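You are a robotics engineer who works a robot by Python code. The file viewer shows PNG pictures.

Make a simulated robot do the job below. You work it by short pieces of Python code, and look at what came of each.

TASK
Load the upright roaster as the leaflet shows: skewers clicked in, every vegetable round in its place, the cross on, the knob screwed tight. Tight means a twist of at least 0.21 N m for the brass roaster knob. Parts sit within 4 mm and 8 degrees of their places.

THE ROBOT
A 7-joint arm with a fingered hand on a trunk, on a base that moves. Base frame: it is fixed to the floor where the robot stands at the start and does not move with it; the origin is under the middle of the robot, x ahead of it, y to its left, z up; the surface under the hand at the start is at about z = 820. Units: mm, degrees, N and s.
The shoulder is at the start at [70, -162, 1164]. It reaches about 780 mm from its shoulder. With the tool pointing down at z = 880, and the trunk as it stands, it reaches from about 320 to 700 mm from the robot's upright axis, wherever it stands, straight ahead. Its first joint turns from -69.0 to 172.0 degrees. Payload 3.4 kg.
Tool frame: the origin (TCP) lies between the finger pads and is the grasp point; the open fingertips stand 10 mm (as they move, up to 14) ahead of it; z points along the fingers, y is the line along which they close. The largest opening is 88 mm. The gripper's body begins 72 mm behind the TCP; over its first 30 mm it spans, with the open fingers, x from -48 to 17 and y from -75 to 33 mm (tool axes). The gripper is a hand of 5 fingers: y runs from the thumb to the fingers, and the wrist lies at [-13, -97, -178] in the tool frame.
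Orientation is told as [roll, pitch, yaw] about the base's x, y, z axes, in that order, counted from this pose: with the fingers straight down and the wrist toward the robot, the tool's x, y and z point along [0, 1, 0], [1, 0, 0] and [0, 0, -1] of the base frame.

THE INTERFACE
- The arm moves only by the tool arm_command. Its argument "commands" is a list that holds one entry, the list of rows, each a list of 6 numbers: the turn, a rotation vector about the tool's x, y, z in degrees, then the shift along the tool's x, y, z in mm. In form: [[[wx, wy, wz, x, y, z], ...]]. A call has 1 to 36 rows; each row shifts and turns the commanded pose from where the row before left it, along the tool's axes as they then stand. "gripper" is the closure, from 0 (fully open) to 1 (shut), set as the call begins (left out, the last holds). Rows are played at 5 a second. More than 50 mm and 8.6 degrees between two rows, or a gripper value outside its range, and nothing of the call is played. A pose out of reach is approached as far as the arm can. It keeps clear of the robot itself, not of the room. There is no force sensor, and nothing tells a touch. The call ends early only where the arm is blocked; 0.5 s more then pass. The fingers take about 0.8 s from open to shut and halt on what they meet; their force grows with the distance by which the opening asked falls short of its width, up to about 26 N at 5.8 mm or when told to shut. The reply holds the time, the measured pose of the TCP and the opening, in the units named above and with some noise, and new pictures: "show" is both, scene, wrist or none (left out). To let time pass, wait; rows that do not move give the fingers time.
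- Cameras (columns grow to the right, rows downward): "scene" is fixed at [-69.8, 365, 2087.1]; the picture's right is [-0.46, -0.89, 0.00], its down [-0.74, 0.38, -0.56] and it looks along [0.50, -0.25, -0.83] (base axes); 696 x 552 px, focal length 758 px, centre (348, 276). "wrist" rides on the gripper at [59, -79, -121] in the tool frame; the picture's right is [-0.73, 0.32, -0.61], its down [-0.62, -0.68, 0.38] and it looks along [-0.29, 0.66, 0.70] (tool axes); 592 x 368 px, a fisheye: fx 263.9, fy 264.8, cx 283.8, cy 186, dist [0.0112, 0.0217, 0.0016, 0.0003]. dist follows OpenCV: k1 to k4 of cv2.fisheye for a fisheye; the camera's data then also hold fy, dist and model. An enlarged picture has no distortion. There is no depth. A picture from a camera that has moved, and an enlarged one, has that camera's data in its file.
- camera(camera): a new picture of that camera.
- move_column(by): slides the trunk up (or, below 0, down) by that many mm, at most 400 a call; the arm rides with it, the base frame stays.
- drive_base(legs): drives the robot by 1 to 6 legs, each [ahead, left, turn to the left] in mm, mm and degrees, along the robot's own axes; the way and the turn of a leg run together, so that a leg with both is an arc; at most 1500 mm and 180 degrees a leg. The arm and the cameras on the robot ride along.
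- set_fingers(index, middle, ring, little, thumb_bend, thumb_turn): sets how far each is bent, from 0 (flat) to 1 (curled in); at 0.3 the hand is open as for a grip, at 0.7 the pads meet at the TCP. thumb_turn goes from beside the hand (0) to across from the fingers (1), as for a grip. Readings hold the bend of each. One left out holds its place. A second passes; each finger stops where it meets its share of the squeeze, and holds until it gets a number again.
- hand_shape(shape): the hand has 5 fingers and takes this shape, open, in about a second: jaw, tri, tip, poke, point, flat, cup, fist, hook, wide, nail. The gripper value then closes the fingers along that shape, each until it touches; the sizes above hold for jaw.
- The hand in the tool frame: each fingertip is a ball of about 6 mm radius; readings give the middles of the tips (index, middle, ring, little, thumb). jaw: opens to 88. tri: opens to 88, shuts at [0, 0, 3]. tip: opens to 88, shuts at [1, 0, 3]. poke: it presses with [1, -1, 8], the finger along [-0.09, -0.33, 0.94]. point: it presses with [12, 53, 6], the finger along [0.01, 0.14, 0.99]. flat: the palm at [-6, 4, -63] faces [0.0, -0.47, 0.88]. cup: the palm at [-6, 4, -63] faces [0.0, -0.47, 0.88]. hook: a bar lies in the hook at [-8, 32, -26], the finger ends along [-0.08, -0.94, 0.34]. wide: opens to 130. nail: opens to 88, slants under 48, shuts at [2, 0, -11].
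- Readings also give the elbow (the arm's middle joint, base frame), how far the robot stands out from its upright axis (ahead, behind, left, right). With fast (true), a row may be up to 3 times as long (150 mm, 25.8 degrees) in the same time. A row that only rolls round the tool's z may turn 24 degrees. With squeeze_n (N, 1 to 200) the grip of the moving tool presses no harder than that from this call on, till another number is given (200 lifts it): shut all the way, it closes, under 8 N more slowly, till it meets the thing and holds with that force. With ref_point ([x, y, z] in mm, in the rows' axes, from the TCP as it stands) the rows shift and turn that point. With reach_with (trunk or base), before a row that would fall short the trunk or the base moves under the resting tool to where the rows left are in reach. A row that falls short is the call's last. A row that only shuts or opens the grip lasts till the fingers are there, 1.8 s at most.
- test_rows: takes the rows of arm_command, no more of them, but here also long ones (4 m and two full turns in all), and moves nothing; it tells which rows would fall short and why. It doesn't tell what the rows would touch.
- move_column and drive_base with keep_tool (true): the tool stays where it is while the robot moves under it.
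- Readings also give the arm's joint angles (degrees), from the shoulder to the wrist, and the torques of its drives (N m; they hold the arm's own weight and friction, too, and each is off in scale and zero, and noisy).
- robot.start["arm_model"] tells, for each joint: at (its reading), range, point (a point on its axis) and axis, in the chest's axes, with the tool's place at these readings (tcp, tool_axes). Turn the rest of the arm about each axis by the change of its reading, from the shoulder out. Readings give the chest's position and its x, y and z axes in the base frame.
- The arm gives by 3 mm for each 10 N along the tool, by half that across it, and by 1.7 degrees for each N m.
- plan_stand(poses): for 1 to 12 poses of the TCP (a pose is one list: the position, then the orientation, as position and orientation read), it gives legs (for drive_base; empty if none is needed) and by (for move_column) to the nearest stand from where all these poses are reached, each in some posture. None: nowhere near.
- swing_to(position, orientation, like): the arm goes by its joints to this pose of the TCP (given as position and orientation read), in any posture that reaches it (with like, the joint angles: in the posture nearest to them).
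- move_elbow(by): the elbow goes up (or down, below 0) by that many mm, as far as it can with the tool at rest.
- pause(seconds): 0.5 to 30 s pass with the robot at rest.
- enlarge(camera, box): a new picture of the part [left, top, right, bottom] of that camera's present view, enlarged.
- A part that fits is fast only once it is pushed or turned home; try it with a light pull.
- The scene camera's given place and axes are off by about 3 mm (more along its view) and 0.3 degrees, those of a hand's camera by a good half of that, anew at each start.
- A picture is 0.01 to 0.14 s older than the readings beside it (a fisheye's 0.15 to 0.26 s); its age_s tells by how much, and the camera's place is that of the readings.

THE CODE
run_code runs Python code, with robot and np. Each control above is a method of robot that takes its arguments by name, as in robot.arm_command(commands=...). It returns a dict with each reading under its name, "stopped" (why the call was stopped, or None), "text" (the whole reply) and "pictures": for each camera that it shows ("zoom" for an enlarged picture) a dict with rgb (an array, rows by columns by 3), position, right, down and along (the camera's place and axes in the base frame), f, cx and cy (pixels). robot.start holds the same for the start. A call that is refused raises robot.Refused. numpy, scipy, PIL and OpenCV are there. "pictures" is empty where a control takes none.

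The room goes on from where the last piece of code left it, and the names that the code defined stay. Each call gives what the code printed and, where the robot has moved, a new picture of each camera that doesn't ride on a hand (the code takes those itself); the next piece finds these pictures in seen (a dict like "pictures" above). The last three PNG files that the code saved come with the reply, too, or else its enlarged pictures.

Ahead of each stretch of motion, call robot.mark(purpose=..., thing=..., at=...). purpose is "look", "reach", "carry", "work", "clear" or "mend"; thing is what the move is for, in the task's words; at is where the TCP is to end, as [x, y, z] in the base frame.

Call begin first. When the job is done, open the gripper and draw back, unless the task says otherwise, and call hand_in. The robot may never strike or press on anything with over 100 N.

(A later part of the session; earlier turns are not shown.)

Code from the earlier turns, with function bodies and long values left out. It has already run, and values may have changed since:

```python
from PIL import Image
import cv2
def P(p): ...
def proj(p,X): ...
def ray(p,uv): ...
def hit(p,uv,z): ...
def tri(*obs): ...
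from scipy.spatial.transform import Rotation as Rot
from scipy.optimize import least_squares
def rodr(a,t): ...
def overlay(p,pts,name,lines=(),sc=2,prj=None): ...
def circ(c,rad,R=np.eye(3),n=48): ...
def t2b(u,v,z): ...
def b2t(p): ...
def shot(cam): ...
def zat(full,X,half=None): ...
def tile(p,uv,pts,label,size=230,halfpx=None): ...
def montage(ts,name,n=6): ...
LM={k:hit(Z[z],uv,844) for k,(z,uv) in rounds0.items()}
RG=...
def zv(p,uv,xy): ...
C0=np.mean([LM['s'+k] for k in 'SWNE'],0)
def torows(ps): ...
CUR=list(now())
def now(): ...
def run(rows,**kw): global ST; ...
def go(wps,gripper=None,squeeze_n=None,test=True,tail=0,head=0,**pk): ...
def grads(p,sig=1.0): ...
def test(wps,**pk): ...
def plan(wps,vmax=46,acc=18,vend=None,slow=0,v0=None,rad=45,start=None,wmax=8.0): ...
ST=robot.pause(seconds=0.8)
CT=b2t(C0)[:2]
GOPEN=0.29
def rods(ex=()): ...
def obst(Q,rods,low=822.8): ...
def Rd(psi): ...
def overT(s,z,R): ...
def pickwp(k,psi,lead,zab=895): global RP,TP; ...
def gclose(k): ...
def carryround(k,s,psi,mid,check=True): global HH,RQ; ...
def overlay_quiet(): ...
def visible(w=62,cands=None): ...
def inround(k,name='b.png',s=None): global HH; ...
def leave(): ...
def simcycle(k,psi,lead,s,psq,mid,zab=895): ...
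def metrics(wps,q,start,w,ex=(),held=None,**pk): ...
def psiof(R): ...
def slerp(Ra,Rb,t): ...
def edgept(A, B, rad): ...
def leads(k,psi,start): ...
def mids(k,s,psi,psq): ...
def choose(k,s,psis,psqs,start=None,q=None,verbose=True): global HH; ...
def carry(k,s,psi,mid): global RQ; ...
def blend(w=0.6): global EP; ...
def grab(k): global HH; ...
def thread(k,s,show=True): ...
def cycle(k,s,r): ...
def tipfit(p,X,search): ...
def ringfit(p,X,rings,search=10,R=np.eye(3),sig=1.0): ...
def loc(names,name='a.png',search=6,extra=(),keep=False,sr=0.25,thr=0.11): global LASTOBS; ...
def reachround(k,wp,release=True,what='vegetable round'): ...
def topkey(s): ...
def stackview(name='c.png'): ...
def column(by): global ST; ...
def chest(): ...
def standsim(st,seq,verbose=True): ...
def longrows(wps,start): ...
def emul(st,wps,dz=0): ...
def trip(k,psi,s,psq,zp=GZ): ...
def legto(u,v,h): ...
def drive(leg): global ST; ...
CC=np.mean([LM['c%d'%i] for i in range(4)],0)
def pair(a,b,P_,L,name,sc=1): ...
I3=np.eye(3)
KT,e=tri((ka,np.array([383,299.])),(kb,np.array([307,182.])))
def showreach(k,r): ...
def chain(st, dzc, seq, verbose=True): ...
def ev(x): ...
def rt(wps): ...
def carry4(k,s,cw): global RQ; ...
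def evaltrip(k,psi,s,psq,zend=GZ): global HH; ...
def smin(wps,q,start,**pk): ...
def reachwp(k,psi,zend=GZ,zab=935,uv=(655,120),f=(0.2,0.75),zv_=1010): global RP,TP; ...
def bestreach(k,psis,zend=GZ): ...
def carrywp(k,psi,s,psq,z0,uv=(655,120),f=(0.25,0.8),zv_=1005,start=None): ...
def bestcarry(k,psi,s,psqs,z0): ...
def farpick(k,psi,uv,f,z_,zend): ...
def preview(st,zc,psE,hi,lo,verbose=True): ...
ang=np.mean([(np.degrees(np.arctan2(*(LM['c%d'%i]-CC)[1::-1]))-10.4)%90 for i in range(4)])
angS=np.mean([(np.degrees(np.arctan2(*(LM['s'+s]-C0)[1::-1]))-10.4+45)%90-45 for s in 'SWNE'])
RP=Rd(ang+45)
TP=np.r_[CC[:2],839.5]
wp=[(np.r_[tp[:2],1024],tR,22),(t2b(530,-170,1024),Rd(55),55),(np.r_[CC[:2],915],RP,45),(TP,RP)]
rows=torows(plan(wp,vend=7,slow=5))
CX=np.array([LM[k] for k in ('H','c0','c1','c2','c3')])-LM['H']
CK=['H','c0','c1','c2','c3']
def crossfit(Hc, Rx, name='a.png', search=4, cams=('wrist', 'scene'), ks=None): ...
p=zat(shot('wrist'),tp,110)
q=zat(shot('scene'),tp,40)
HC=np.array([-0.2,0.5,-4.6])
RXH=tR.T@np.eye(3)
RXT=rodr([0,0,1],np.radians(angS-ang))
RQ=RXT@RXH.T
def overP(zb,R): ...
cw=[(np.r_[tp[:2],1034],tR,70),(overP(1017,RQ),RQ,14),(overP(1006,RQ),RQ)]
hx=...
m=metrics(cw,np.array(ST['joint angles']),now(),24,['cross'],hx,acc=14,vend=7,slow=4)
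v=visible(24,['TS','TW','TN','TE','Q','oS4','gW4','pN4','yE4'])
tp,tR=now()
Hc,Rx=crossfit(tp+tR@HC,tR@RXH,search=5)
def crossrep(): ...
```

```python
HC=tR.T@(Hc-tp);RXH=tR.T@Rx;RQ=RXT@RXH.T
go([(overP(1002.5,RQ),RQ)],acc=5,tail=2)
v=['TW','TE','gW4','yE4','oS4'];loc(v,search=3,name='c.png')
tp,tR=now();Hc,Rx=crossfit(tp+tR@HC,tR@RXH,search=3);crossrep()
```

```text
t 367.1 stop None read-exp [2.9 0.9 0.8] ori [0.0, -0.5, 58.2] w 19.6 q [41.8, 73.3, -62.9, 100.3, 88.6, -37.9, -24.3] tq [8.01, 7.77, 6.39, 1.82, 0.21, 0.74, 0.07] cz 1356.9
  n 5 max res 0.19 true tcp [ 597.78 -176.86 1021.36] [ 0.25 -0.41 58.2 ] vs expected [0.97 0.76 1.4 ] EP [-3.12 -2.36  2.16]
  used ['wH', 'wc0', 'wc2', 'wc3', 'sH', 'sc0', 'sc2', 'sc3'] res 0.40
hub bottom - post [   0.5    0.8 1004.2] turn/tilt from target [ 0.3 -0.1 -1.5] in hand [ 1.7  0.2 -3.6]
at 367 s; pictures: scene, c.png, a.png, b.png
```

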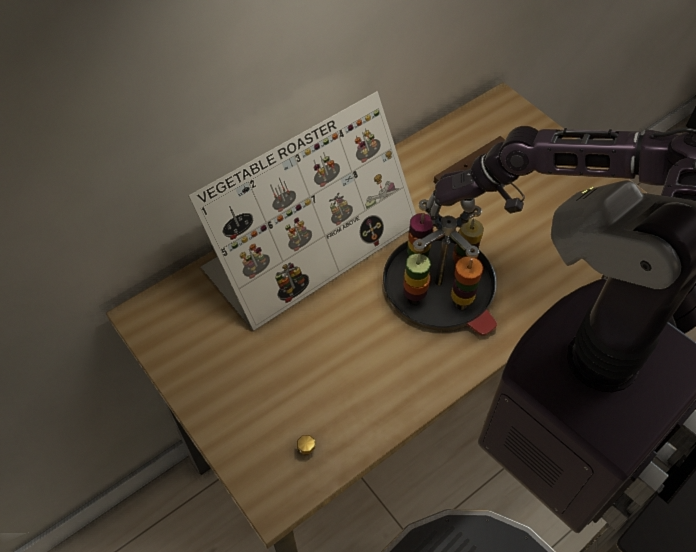

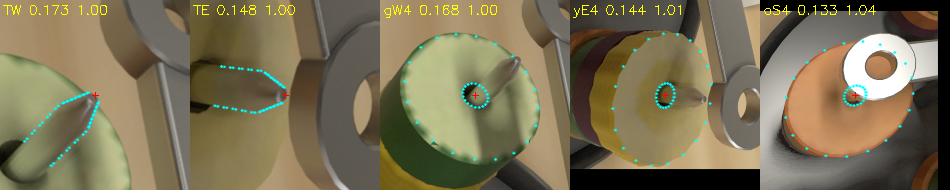

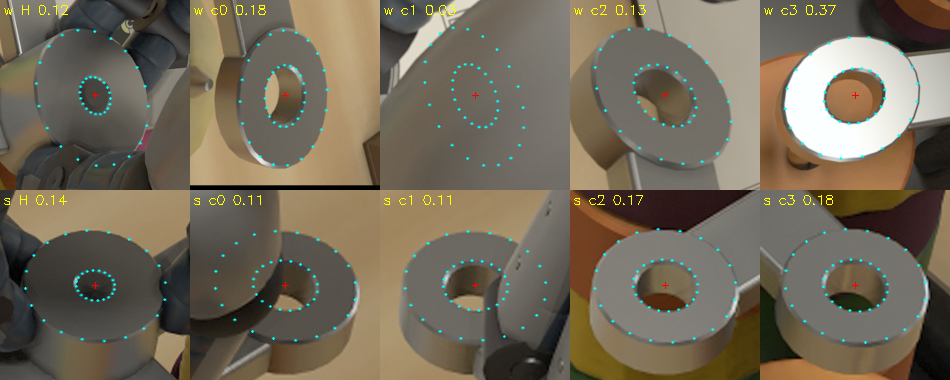

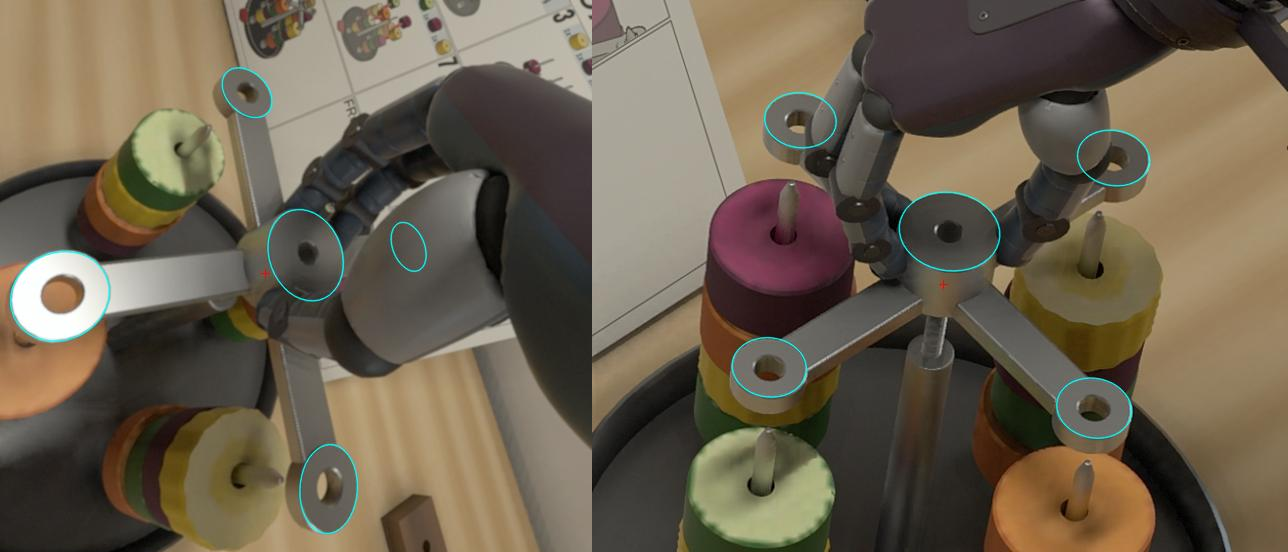

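```python
HC=tR.T@(Hc-tp);RXH=tR.T@Rx;RQ=rodr([0,0,1],np.radians(0.8))@RXT@RXH.T
go([(overP(1002,RQ),RQ,1),(overP(986,RQ),RQ)],acc=6,vmax=8,tail=1)
cmd=now()
loc(['TW','TE','gW4','yE4'],search=3,name='c.png')
tp,tR=now();Hc,Rx=crossfit(tp+tR@HC,tR@RXH,search=3);crossrep()
```

```text
t 368.4 stop None read-exp [-1.  -0.9 -0.8] ori [-0.3, -0.4, 60.6] w 19.6 q [40.2, 71.5, -63.1, 97.2, 91.0, -36.7, -30.5] tq [8.65, 8.38, 6.21, 2.2, 0.26, 0.67, 0.07] cz 1356.9
  drop TW 2.22
  n 2 max res 0.01 true tcp [ 598.22 -177.09 1002.64] [ 0.14 -0.14 60.48] vs expected [ 0.89  0.48 -0.56] EP [-1.18 -0.99  2.44]
  used ['wH', 'wc0', 'wc2', 'wc3', 'sH', 'sc1', 'sc2', 'sc3'] res 0.41
hub bottom - post [  0.7   0.4 985.6] turn/tilt from target [-0.2  0.1  0.7] in hand [ 1.8  0.1 -3.7]
at 368 s; pictures: scene, c.png, a.png, b.png
```

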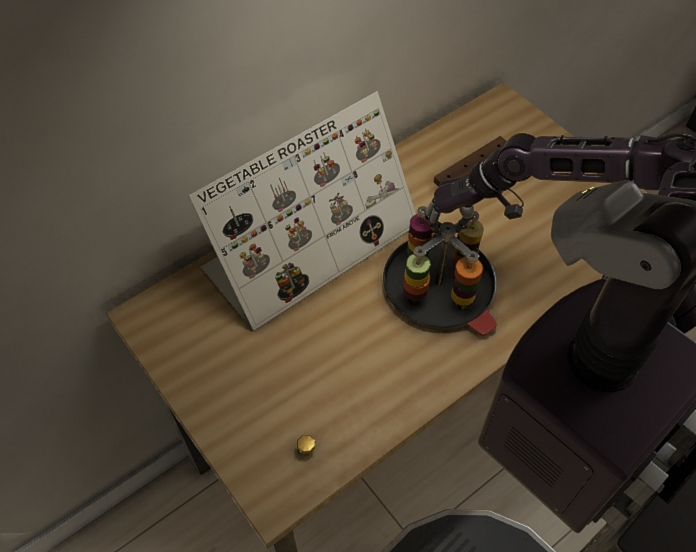

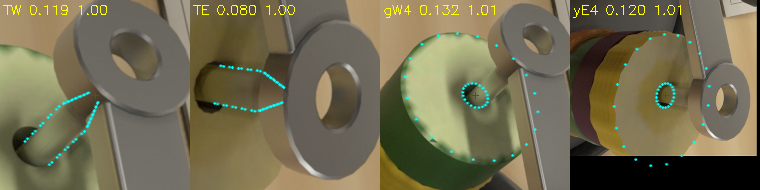

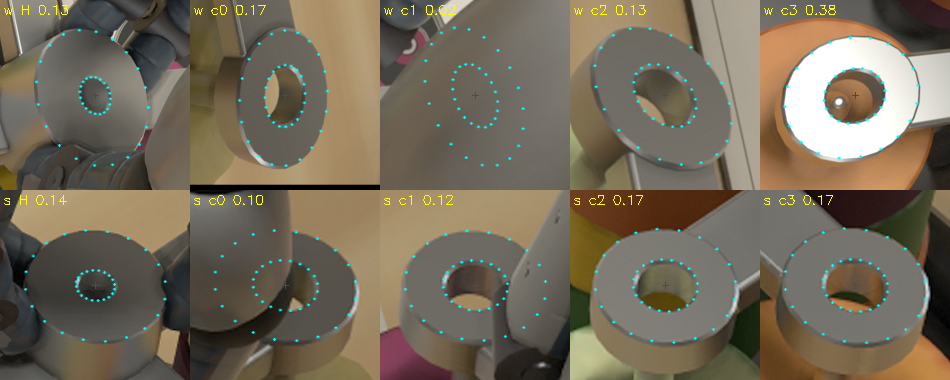

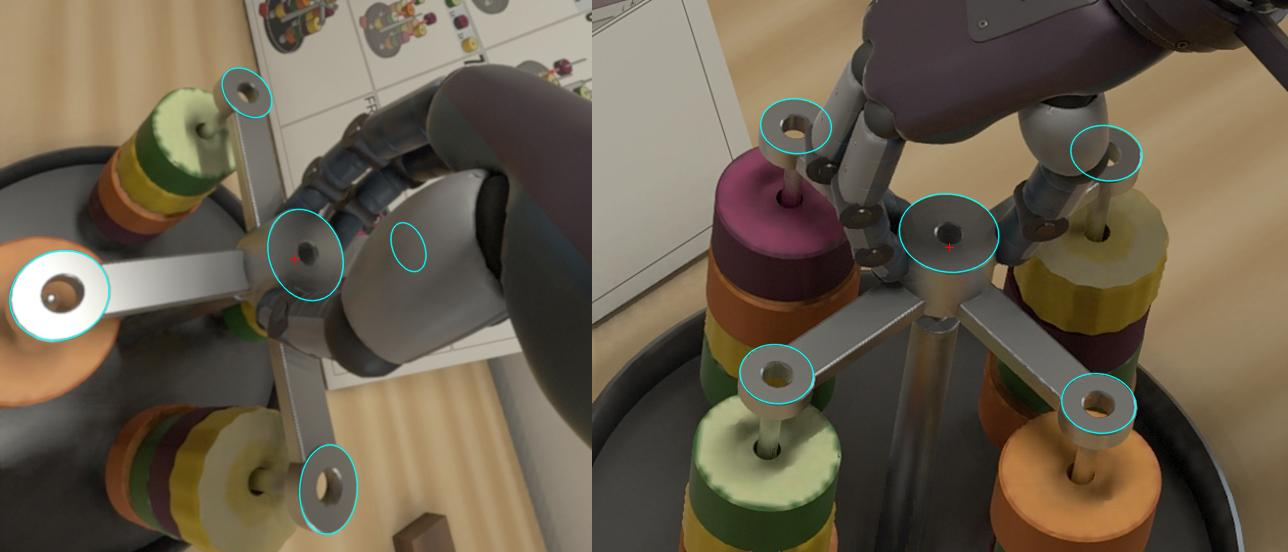

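```python
HC=tR.T@(Hc-tp);RXH=tR.T@Rx;RQ=RXT@RXH.T
go([(overP(982,RQ),RQ,2),(overP(965.2,RQ),RQ)],acc=6,vmax=8,tail=1)
cmd=now();blend(0.5)
tp,tR=now();Hc,Rx=crossfit(np.r_[C0[:2],987.5],RXT,search=3,cams=('scene',));crossrep()
```

```text
t 369.5 stop None read-exp [-0.1  0.7  3.4] ori [-0.2, -0.5, 60.2] w 19.4 q [38.4, 69.9, -63.5, 94.8, 91.1, -34.6, -32.1] tq [7.31, 6.72, 4.68, 1.34, 0.22, 0.26, -0.04] cz 1356.1
  used ['sH', 'sc1', 'sc2', 'sc3'] res 0.20
hub bottom - post [  0.3  -1.3 966.7] turn/tilt from target [-0.2 -0.   0.1] in hand [ 0.3 -0.4 -3.7]
at 370 s; pictures: scene, a.png, b.png
```

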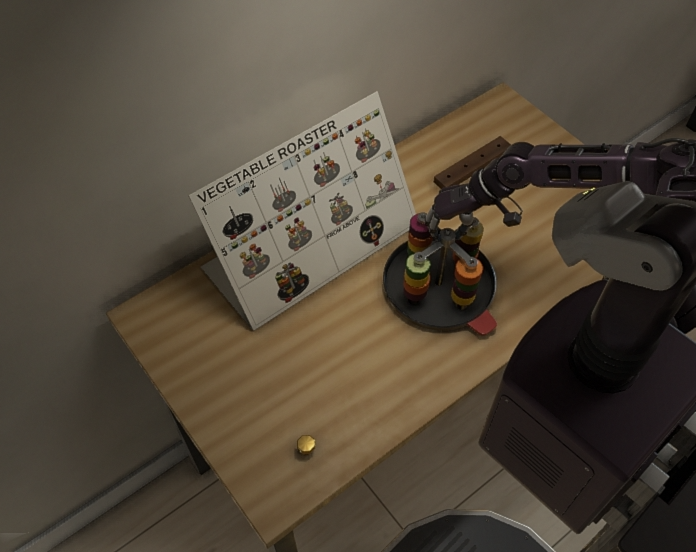

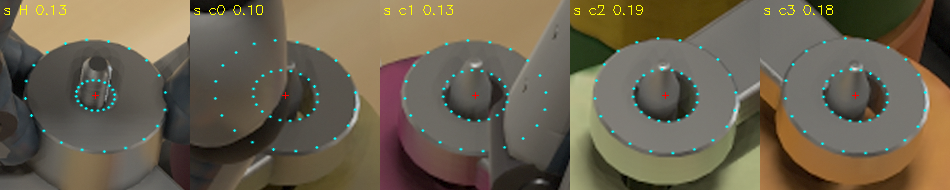

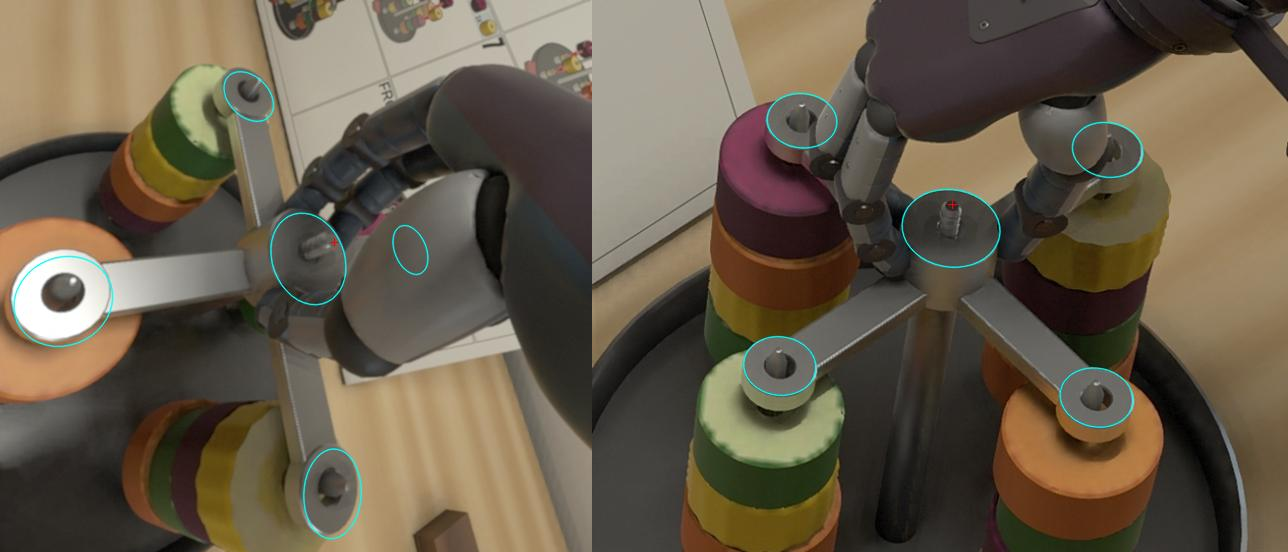

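```python
def lobes(X,r0,am,th0,R=np.eye(3),n=161):
    t=np.linspace(0,2*np.pi,n);r=r0+am*np.cos(8*(t-np.radians(th0)));return X+np.c_[r*np.cos(t),r*np.sin(t),0*t]@R.T
def curvescore(p,G,C,sh,mask=None):
    uv=proj(p,C)[:-1];t=np.roll(uv,-1,0)-np.roll(uv,1,0);t/=np.linalg.norm(t,axis=1)[:,None];U=(uv[None]+sh[:,None]).astype(np.float32)
    g=np.linalg.norm(cv2.remap(G[0],U[...,0],U[...,1],1)*t[None,:,1,None]-cv2.remap(G[1],U[...,0],U[...,1],1)*t[None,:,0,None],axis=-1)**0.6
    return g.mean(1)
fs=shot('scene');p=zat(fs,KT,14);G=grads(p,1.3);g=np.arange(-8,8.1,1);sh=np.stack(np.meshgrid(g,g),-1).reshape(-1,2);best=(-1,)
for r0 in np.arange(13.3,14.8,0.15):
    for am in (0.3,0.45,0.6):
        for th in np.arange(0,45,2.):
            v=curvescore(p,G,lobes(KT,r0,am,th),sh);i=np.argmax(v)
            if v[i]>best[0]: best=(v[i],r0,am,th,sh[i])
print(best);KR,KA,KTH=best[1:4];KT=hit(p,proj(p,KT)+best[4],KT[2]);print(KT);KN=b2t(KT)
overlay(p,{'':KT},'a.png',[lobes(KT,KR,KA,KTH),lobes(KT-[0,0,1.8],KR+1.8,KA,KTH),lobes(KT-[0,0,9.5],KR+1.8,KA,KTH)],sc=1)
CUR[0],CUR[1]=cmd
_rods=rods
def rods(ex=()): return _rods(tuple(ex)+('cross',))+([] if 'cross' in ex else [(*CT,987.5,15),(*CT,974,77)])
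tp,tR=now();psK=KTH-10.4+45*round((88-(KTH-10.4))/45);print(psK)
RP=Rd(psK);TP=KT+[0,0,-3]
wp=[(np.r_[tp[:2],1022],tR,18),(t2b(520,-150,1022),Rd(60),55),(np.r_[KT[:2],925],RP,50),(TP+[0,0,0.5],RP)]
m=metrics(wp,np.array(ST['joint angles']),now(),48,['knob'],vend=7,slow=5);print(m['hc'].round(),m['mar'],m['dq'],m['ac'],m['q'].round(),test(wp))
```

```text
(np.float64(0.2123041260417189), np.float64(14.050000000000002), 0.45, np.float64(44.0), array([-2., -2.]))
[405.5 206.3 847.3]
78.6
[  9.  22.  32.  39.  55.  85. 118. 148. 155. 141. 127.  96.  61.  43.  36.] 27.77511526603716 8.811537411224307 137.65805485750602 [ 36.  10. -82.  75.  43. -38.  -6.] ok
at 370 s; pictures: scene, a.png
```

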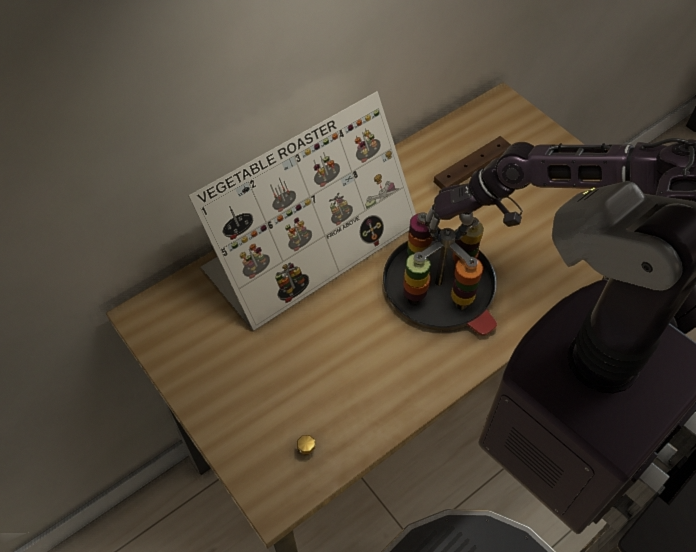

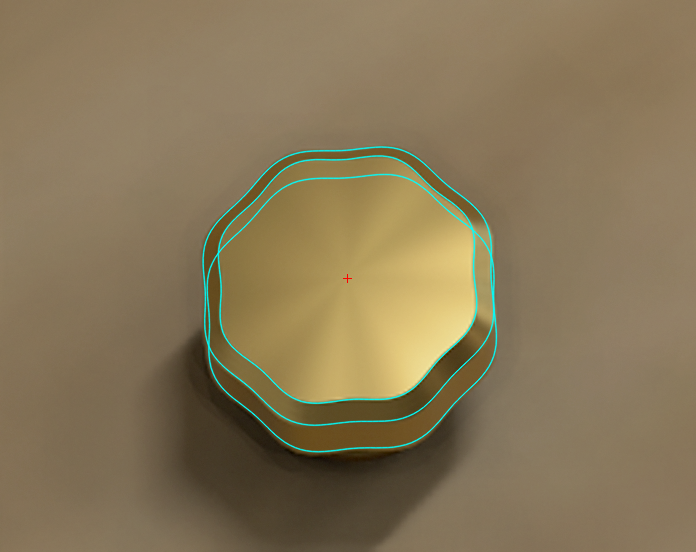

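```python
def knobfit(X,th,R=np.eye(3),search=4,name='b.png',cams=('wrist','scene'),dth=22.5,zfix=None):
    # X: top centre, th: lobe angle; returns the fitted centre and lobe angle
    out=[];ims=[];ths=[]
    for cam in cams:
        p=zat(shot(cam),X,52 if cam=='wrist' else 16);G=grads(p,1.4);ppm=p['f']/((X-p['position'])@p['along']);g=np.arange(-search,search+.01,0.25)*ppm;sh=np.stack(np.meshgrid(g,g),-1).reshape(-1,2);best=(-1,)
        for stage in (0,1):
            for t in (np.arange(th-dth,th+dth,4.) if stage==0 else best[1]+np.arange(-4,4.1,1)):
                v=curvescore(p,G,lobes(X,KR,KA,t,R),sh)+0.6*curvescore(p,G,lobes(X-1.8*R[:,2],KR+1.8,KA,t,R),sh);i=np.argmax(v)
                if v[i]>best[0]: best=(v[i],t,sh[i])
            g=np.arange(-0.4,0.41,0.05)*ppm;sh=best[2]+np.stack(np.meshgrid(g,g),-1).reshape(-1,2)
        uv=proj(p,X)+best[2];out.append((p,uv));ths.append((cam,round(best[0],2),round(best[1],1)))
    if len(out)==2 and zfix is None: Y,e=tri(*out)
    elif zfix is not None: Y=hit(*out[0],zfix);e=[hit(*o,zfix).round(2).tolist() for o in out]
    else: Y=hit(*out[0],X[2]);e=0
    for (p,uv),t in zip(out,ths):
        Z=hit(p,uv,Y[2]);overlay(p,{'':Y},'/tmp/t.jpg',[lobes(Z,KR,KA,t[2],R),lobes(Z-9.5*R[:,2],KR+1.8,KA,t[2],R)[::1]],sc=1);ims.append(np.array(Image.open('/tmp/t.jpg'))[:552])
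    Image.fromarray(np.concatenate(ims,1)).save(name);print('  knob',Y.round(2),e,ths);return Y,ths[0][2],out
TP=KT+[0,0,-2.6];wp[-1]=(TP+[0,0,1],RP)
rows=torows(plan(wp,vend=7,slow=5))
robot.mark(purpose='clear',thing='cross',at=np.round(wp[0][0]).tolist());run([[0]*6],gripper=0.44)
robot.mark(purpose='reach',thing='knob',at=TP.round().tolist());run(rows+[[0]*6]*2);blend(0.7)
Y,th,out=knobfit(KT,KTH,search=5,zfix=KT[2]);tp,tR=now();print('knob in tool',tR.T@(Y-tp))
Hc,Rx=crossfit(np.r_[C0[:2],987.5],RXT,search=3,cams=('scene',));print(Hc-C0,np.degrees(Rot.from_matrix(Rx@RXT.T).as_rotvec()))
p=zat(shot('scene'),np.r_[C0[:2],995],14);overlay(p,{'':np.r_[C0[:2],1000]},'c.png',[circ(np.r_[C0[:2],1000],2.2,I3,41),circ(np.r_[C0[:2],987.5],14.6,I3,61)],sc=1)
```

```text
t 371.0 stop None read-exp [-0.7 -1.4 -1.6] ori [-0.2, -0.5, 60.2] w 48.9 q [38.2, 69.8, -63.6, 94.6, 91.2, -34.4, -32.4] tq [7.64, 7.93, 5.06, 1.65, 0.16, 0.4, 0.01] cz 1356.2
t 375.3 stop None read-exp [ 0.1 -0.3 -1.8] ori [-0.2, 0.1, 88.8] w 48.9 q [35.4, 10.4, -80.9, 75.7, 41.7, -38.8, -6.6] tq [8.24, -2.07, 3.26, 4.18, 0.02, 0.44, 0.04] cz 1354.9
  knob [406.4 207.8 847.3] [[406.41, 207.8, 847.29], [405.5, 206.33, 847.29]] [('wrist', np.float64(0.23), np.float64(43.5)), ('scene', np.float64(0.18), np.float64(43.5))]
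knob in tool [-0.8  1.7 -2.9]
  used ['sH', 'sc0', 'sc1', 'sc2', 'sc3'] res 0.16
[  0.5  -1.5 141. ] [-0.1 -0.2  0.2]
at 375 s; pictures: scene, b.png, a.png, c.png
```

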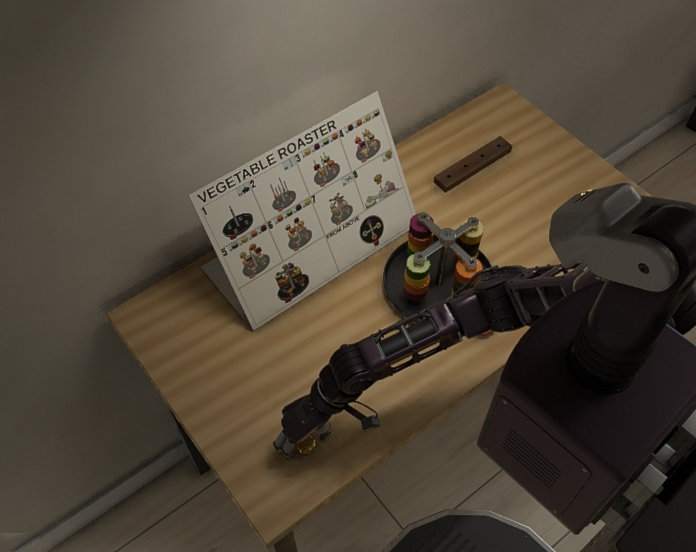

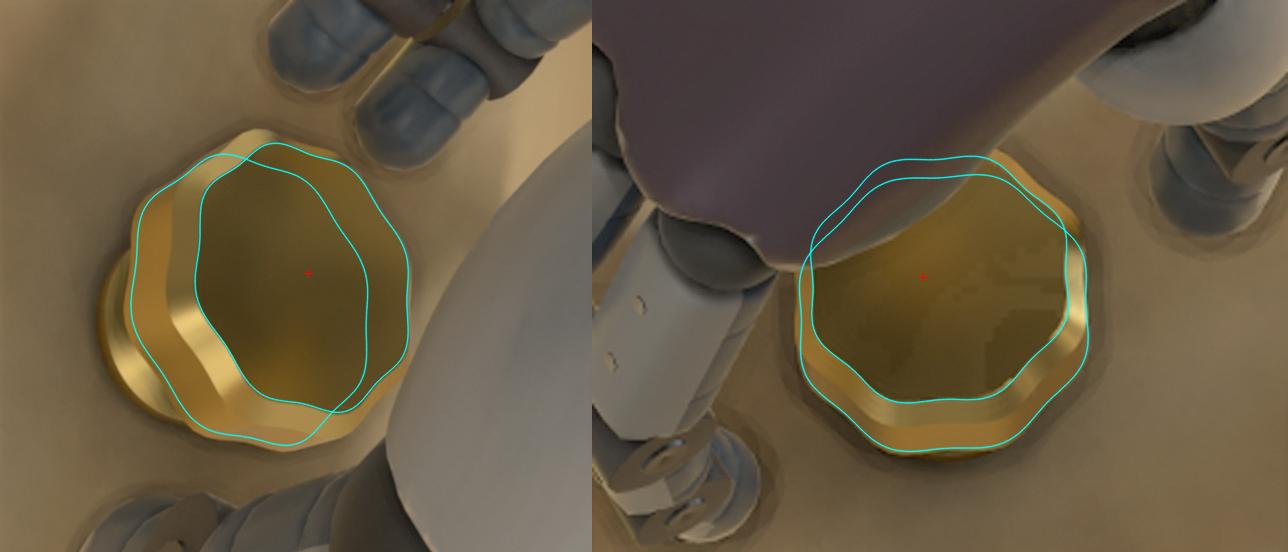

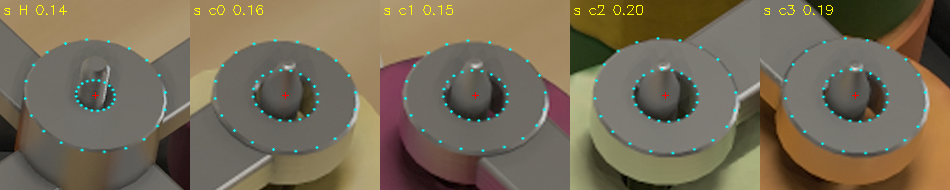

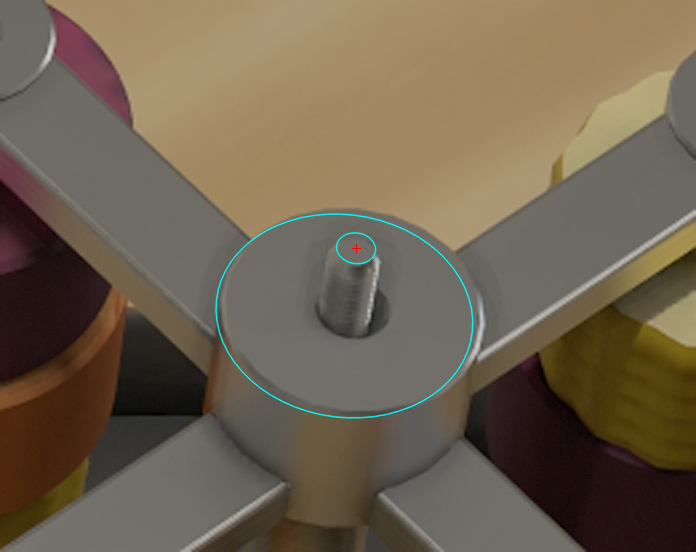

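```python
CUR[0]=CUR[0]-np.r_[(Y-KT)[:2],0]*0.8
run([[0]*6]*2,gripper=0.85,squeeze_n=15);print(ST['fingertips'])
tp,tR=now();Y,th,out=knobfit(KT,KTH,search=4,name='c.png');HK=tR.T@(Y-tp);print(HK)
if abs(HK[2]+2.7)>2: HK=tR.T@(hit(*out[0],KT[2])-tp)
RKH=tR.T.copy()
RQ=Rd(96)
def overK(zb,R): return np.r_[C0[:2],zb+24.5]-R@HK
cw=[(np.r_[tp[:2],1040],tR,80),(overK(1016,RQ),RQ,14),(overK(1005,RQ),RQ)]
hk=np.array([(*(HK+[0,0,6]),16),(*(HK+[0,0,20]),5)]+[(HK[0]+8*np.cos(a_),HK[1]+8*np.sin(a_),HK[2]+21.5,3) for a_ in range(6)])
m=metrics(cw,np.array(ST['joint angles']),now(),24,['knob'],hk,acc=14,vend=7,slow=4);print(m['hc'].round(),m['sc'].round(),m['dq'],m['mar']);assert m['sc'][:-2].min()>8 and 17<ST['grip_width']<32
robot.mark(purpose='carry',thing='knob',at=overK(990,RQ).round().tolist())
go(cw,acc=14,vend=7,slow=4,tail=2,v0=(12,10));blend(0.5)
for i,x in enumerate(CX[1:]): LM['c%d'%i]=Hc+Rx@x
v=visible(24,['c0','c1','c2','c3','oS4','gW4','pN4','yE4']);print(v);loc(v,search=5)
tp,tR=now();Y,th2,out=knobfit(tp+tR@HK,th,tR@RKH,search=4);print('in hand',tR.T@(Y-tp),'bottom - post',Y-[0,0,24.5]-np.r_[C0[:2],1000])
```

```text
t 376.9 stop None read-exp [ 0.3  1.2 -0.7] ori [-0.2, 0.1, 88.8] w 23.4 q [35.3, 10.4, -80.9, 75.7, 41.7, -38.8, -6.6] tq [8.96, -2.71, 3.39, 3.84, 0.06, 0.5, -0.03] cz 1354.9
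[[7.6, 18.6, 3.5], [-7.0, 18.0, 2.3], [-21.2, -6.4, -51.0], [-30.0, -7.0, -56.2], [0.1, -20.0, 2.2]]
  knob [405.3 206.3 848.2] [0.16, 0.16] [('wrist', np.float64(0.24), np.float64(41.5)), ('scene', np.float64(0.17), np.float64(40.5))]
[-0.4  1.4 -3.7]
[ 47.  71. 107. 150. 193. 223. 230. 208. 168. 130.  97.  73.  57.  45.  40.  28.  22.] [ 99.  72. 115. 158. 188. 195. 195. 176. 137.  98.  63.  39.  36.  19.  12.   6.] 11.530584998033579 5.637304719189572
t 381.0 stop None read-exp [0.3 0.2 2.1] ori [-0.1, 0.1, 106.8] w 23.7 q [51.9, 61.8, -63.4, 78.2, 112.2, -72.9, -85.8] tq [9.5, 6.35, 5.23, 1.79, 0.47, 0.06, 0.04] cz 1356.4
['c0', 'c3', 'yE4', 'oS4']
  drop oS4 0.73
  drop yE4 0.61
  n 2 max res 0.11 true tcp [ 597.13 -178.92 1026.2 ] [ -0.07   0.08 106.63] vs expected [ 1.   -0.94 -0.63] EP [-1.57 -2.82  0.3 ]
  knob [ 597.1 -178.5 1031.1] [0.02, 0.02] [('wrist', np.float64(0.24), np.float64(39.0)), ('scene', np.float64(0.15), np.float64(39.0))]
in hand [-0.1  0.4 -4.9] bottom - post [ 1.2 -1.9  6.6]
at 381 s; pictures: scene, c.png, a.png, b.png
```

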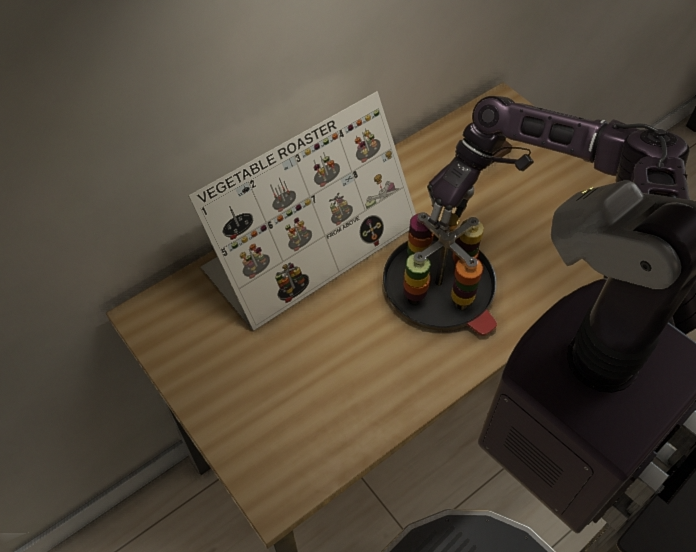

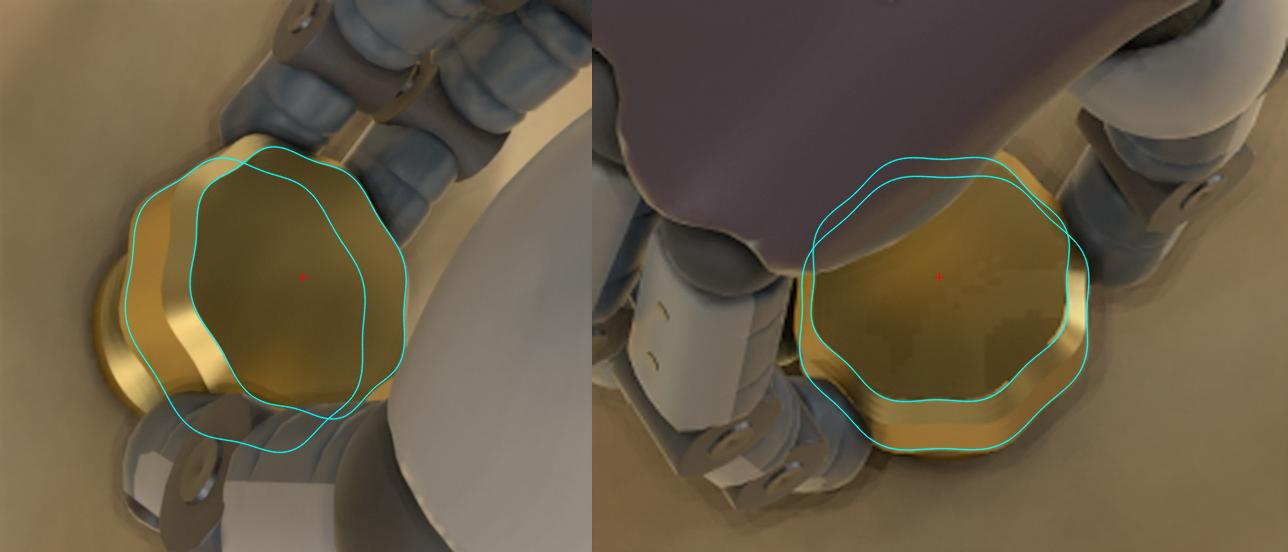

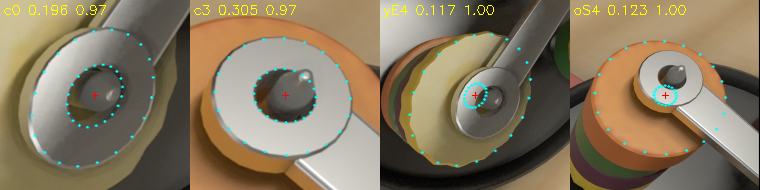

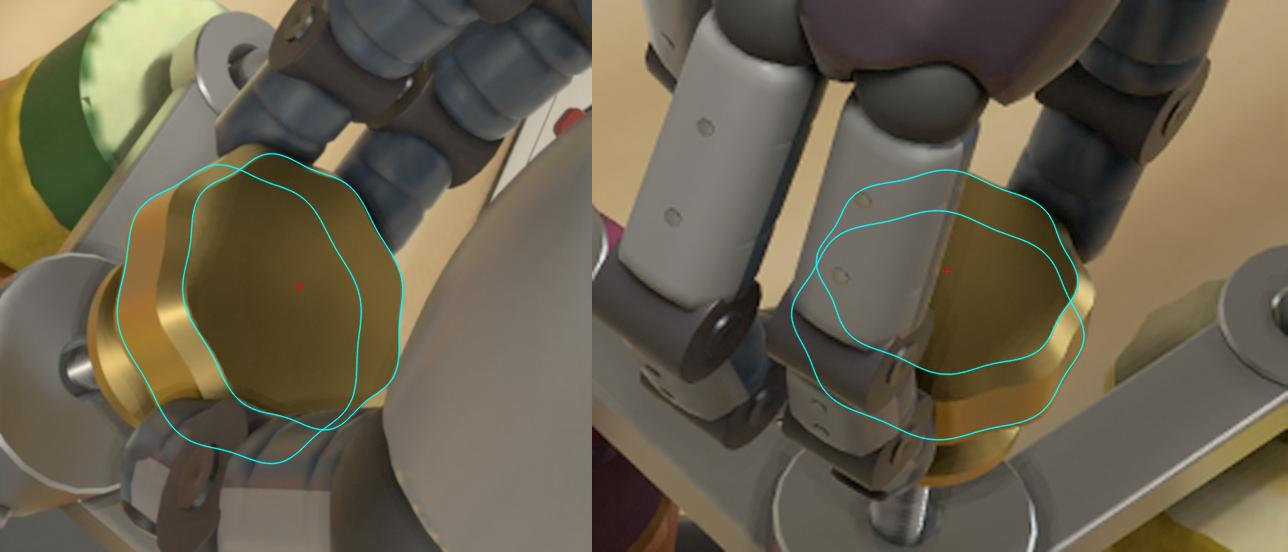

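```python
HK=tR.T@(Y-tp);RKH=tR.T@rodr([0,0,1],np.radians(psiof(tR)-psK));thK=th2
go([(overK(1001.5,RQ),RQ)],acc=5,tail=2)
def kstate(search=3,name='b.png',thk=None,cams=('wrist','scene'),names=('c0','c3','c2'),dth=22.5):
    global Y,thW
    v=visible(24,list(names));loc(v,search=search)
    tp,tR=now();Y,thW,out=knobfit(tp+tR@HK,thW if thk is None else thk,search=search,name=name,cams=cams,dth=dth)
    with np.printoptions(precision=2): print('in hand',tR.T@(Y-tp),'bottom - post top',Y-[0,0,24.5]-np.r_[C0[:2],1000],'on axis z',[round(zv(*o,C0)[0]-24.5,2) for o in out],'off',[round(zv(*o,C0)[1],2) for o in out])
    return out
thW=(th2+psiof(tR)-psK)%45
out=kstate()
X=np.r_[C0[:2],1000];pair(zat(shot('wrist'),X+[0,0,8],42),zat(shot('scene'),X+[0,0,5],15),{'':X},[circ(Y-[0,0,24.5],11,I3,61),circ(X-[0,0,12.7],3,I3,31),circ(X-[0,0,5],3,I3,31)],'c.png')
```

```text
t 382.0 stop None read-exp [ 0.9 -1.1 -0.7] ori [-0.1, 0.2, 106.1] w 23.7 q [51.2, 61.5, -63.5, 78.0, 112.0, -71.9, -85.7] tq [9.6, 5.79, 5.18, 1.51, 0.53, -0.01, 0.0] cz 1356.4
  n 2 max res 0.04 true tcp [ 596.32 -177.5  1019.94] [  0.01   0.   106.32] vs expected [ 0.37 -0.44 -1.13] EP [-2.08 -2.2  -0.16]
  knob [ 596.6 -176.8 1024.4] [0.07, 0.07] [('wrist', np.float64(0.23), np.float64(12.1)), ('scene', np.float64(0.15), np.float64(11.1))]
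in hand [-0.45  0.56 -4.51] bottom - post top [ 0.63 -0.24 -0.06] on axis z [np.float64(999.88), np.float64(1000.81)] off [np.float64(0.62), np.float64(0.27)]
at 382 s; pictures: scene, a.png, b.png, c.png
```

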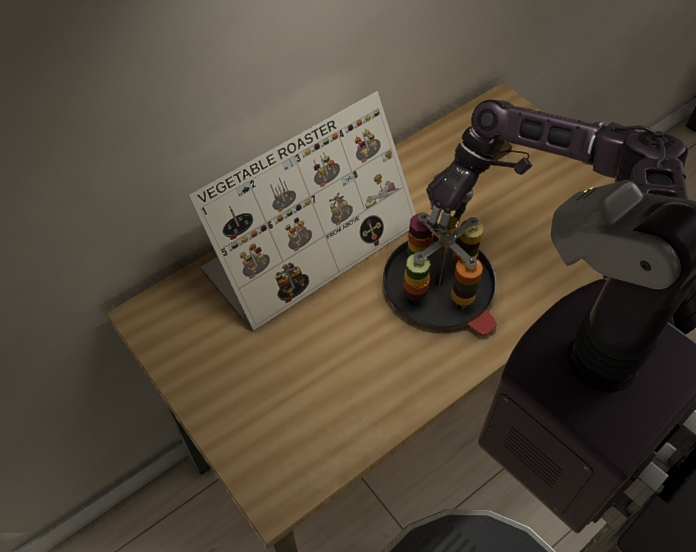

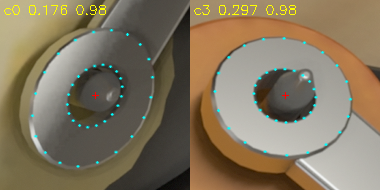

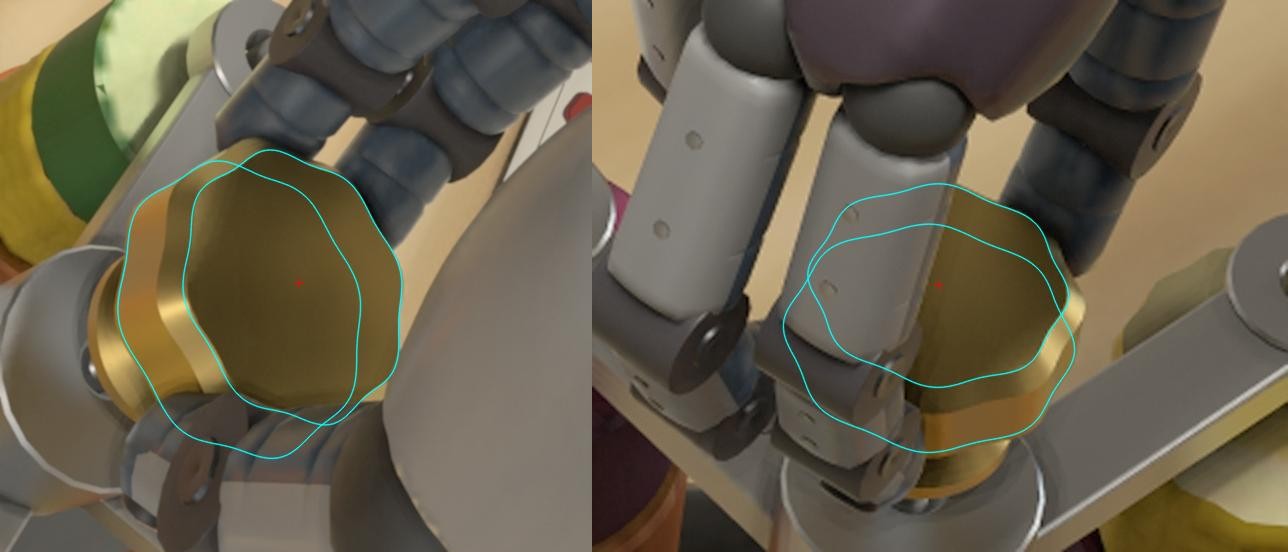

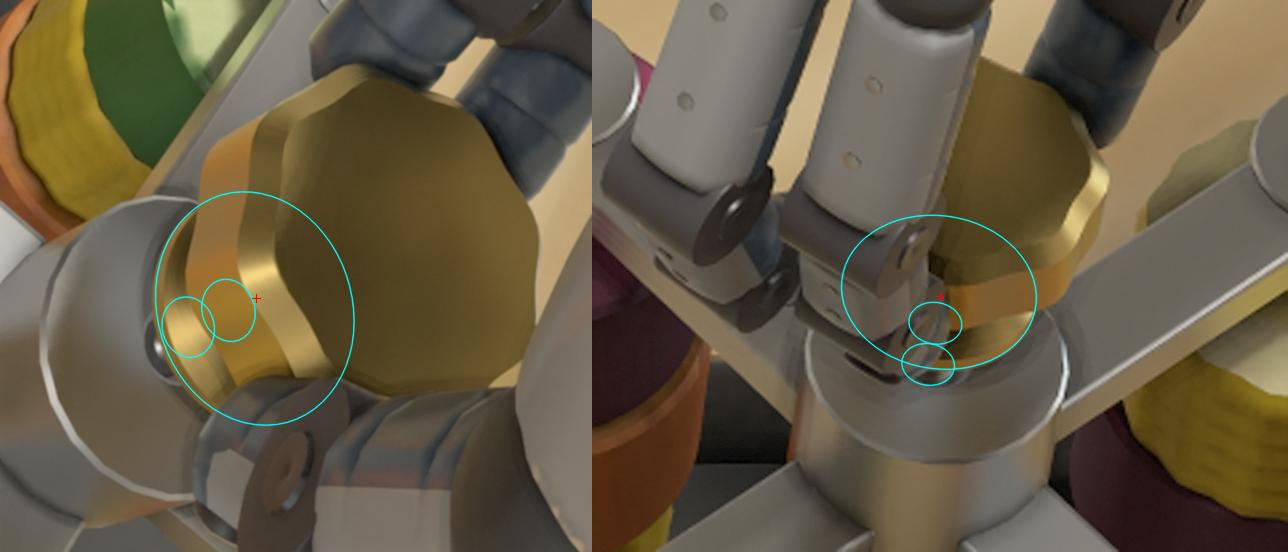

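```python
tp,tR=now();HK=tR.T@(Y-tp)
robot.mark(purpose='work',thing='knob',at=overK(987.5,RQ).round().tolist())
go([(overK(996,RQ),RQ)],acc=3,tail=2)
cmd=now();out=kstate();true=now();CUR[0],CUR[1]=cmd;print('give',true[0]-cmd[0])
```

```text
t 383.5 stop None read-exp [-2.7  1.5 -0.1] ori [-0.1, 0.3, 106.1] w 22.7 q [50.8, 61.3, -63.5, 78.1, 111.8, -71.5, -85.7] tq [9.8, 4.77, 4.91, 2.19, 0.71, 0.06, 0.08] cz 1356.4
  n 2 max res 0.03 true tcp [ 595.43 -176.67 1016.73] [  0.02  -0.04 106.33] vs expected [-0.26  0.59  0.73] EP [ 0.33 -3.07  0.63]
  knob [ 596.1 -176.3 1021.4] [0.02, 0.02] [('wrist', np.float64(0.23), np.float64(13.6)), ('scene', np.float64(0.15), np.float64(12.6))]
in hand [-0.76  0.15 -4.72] bottom - post top [ 0.16  0.29 -3.06] on axis z [np.float64(997.31), np.float64(996.9)] off [np.float64(0.03), np.float64(0.34)]
give [-0.3  0.6  0.7]
at 384 s; pictures: scene, a.png, b.png
```

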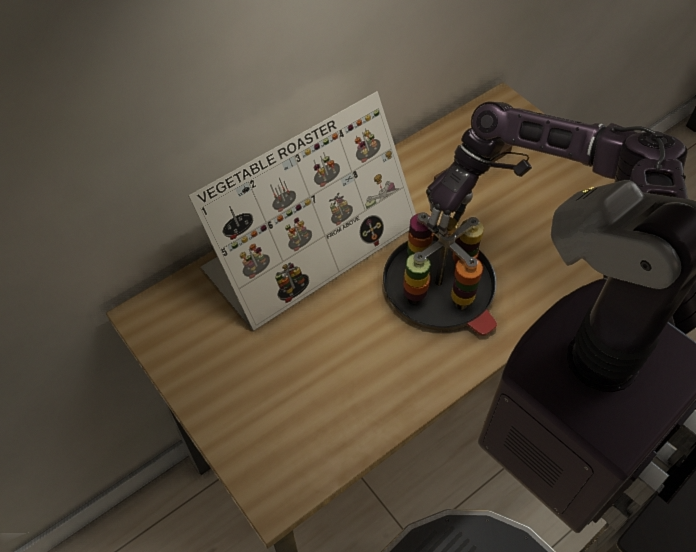

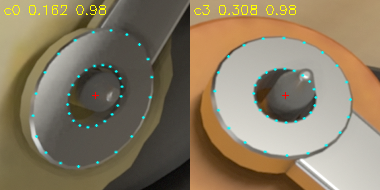

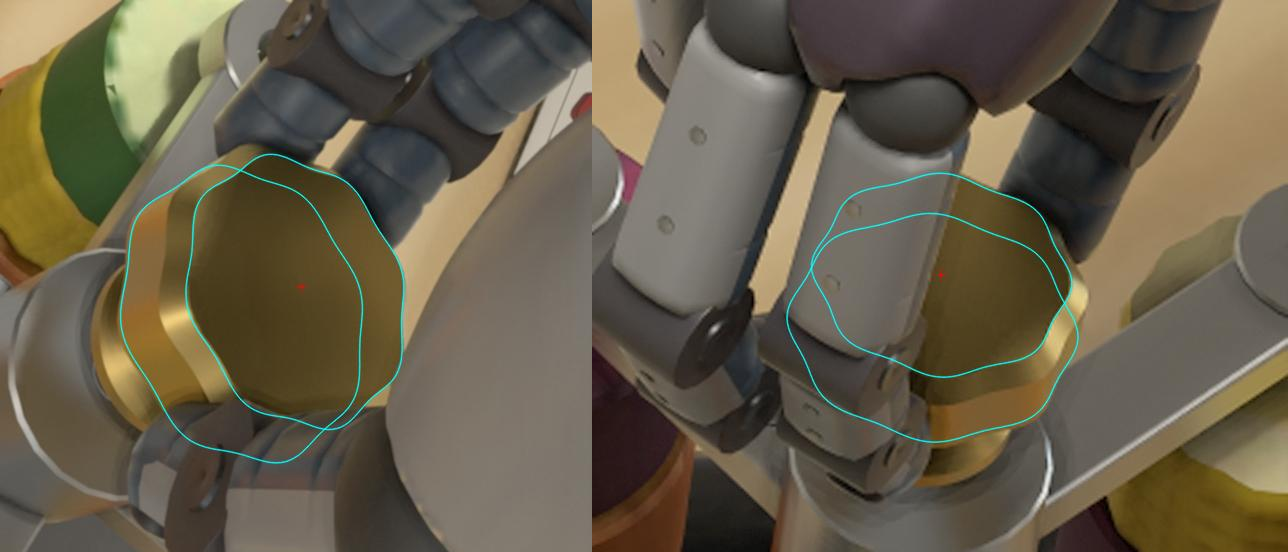

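```python
go([(overK(992,RQ),RQ)],acc=3,tail=2)
cmd=now();out=kstate();true=now();CUR[0],CUR[1]=cmd;print('give',true[0]-cmd[0])
```

```text
t 384.4 stop None read-exp [0.5 1.  2.2] ori [-0.1, 0.3, 106.1] w 22.9 q [50.4, 61.0, -63.6, 77.8, 111.6, -71.1, -86.0] tq [9.05, 4.41, 4.95, 2.34, 0.97, -0.07, 0.06] cz 1356.1
  n 2 max res 0.07 true tcp [ 595.28 -176.69 1012.62] [  0.04  -0.05 106.25] vs expected [-0.41  0.58  0.63] EP [-0.62 -3.49 -0.98]
  knob [ 596.  -176.8 1017.2] [0.06, 0.06] [('wrist', np.float64(0.23), np.float64(13.1)), ('scene', np.float64(0.15), np.float64(12.1))]
in hand [-0.71 -0.29 -4.57] bottom - post top [ 0.09 -0.17 -7.31] on axis z [np.float64(992.49), np.float64(992.98)] off [np.float64(0.11), np.float64(0.03)]
give [-0.4  0.6  0.6]
at 384 s; pictures: scene, a.png, b.png
```

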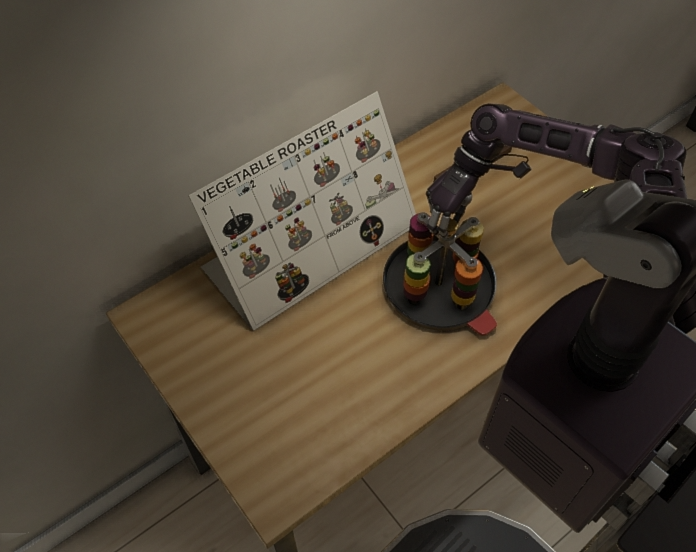

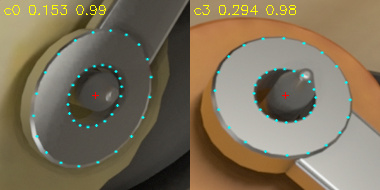

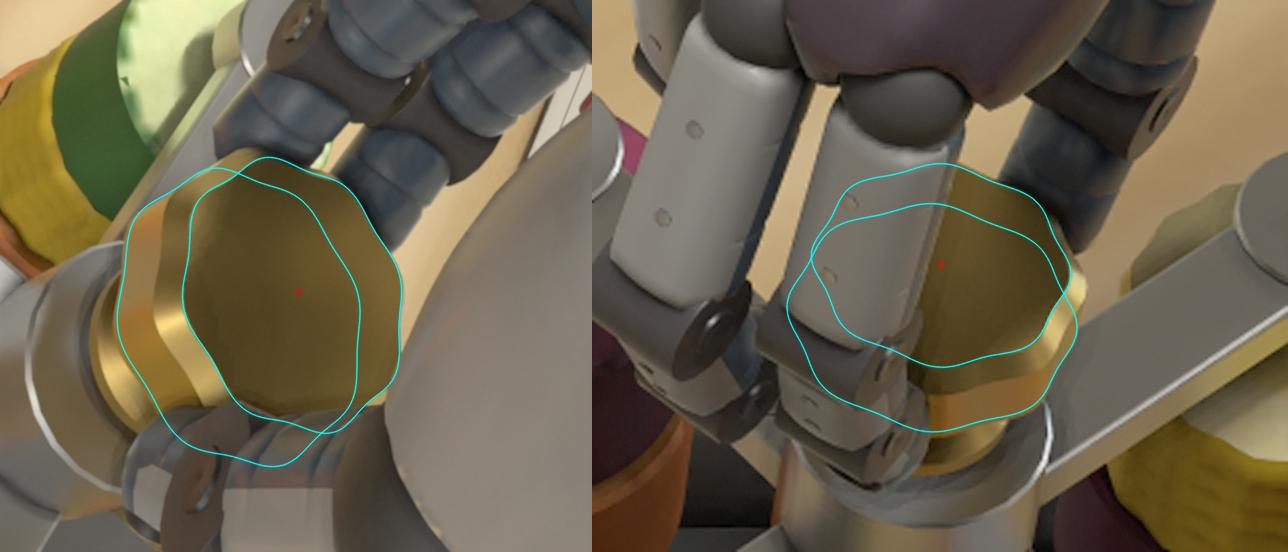

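```python
go([(overK(987.3,RQ),RQ)],acc=3,tail=2)
cmd=now();out=kstate();true=now();CUR[0],CUR[1]=cmd;print('give',true[0]-cmd[0])
```

```text
t 385.3 stop None read-exp [ 0.1 -0.3  2.5] ori [-0.2, 0.1, 106.1] w 22.1 q [50.2, 60.8, -63.5, 77.5, 111.6, -70.9, -86.2] tq [6.52, 3.45, 2.9, 2.66, 0.73, -0.27, 0.1] cz 1356.6
  n 2 max res 0.08 true tcp [ 595.48 -176.14 1010.52] [  0.03  -0.08 106.24] vs expected [-0.21  1.12  3.23] EP [-0.92 -2.04 -0.28]
  knob [ 596.7 -177.2 1015.9] [0.08, 0.08] [('wrist', np.float64(0.21), np.float64(12.6)), ('scene', np.float64(0.16), np.float64(12.6))]
in hand [-0.89 -1.34 -5.4 ] bottom - post top [ 0.75 -0.58 -8.58] on axis z [np.float64(991.03), np.float64(992.69)] off [np.float64(0.85), np.float64(0.08)]
give [-0.2  1.1  3.2]
at 385 s; pictures: scene, a.png, b.png
```

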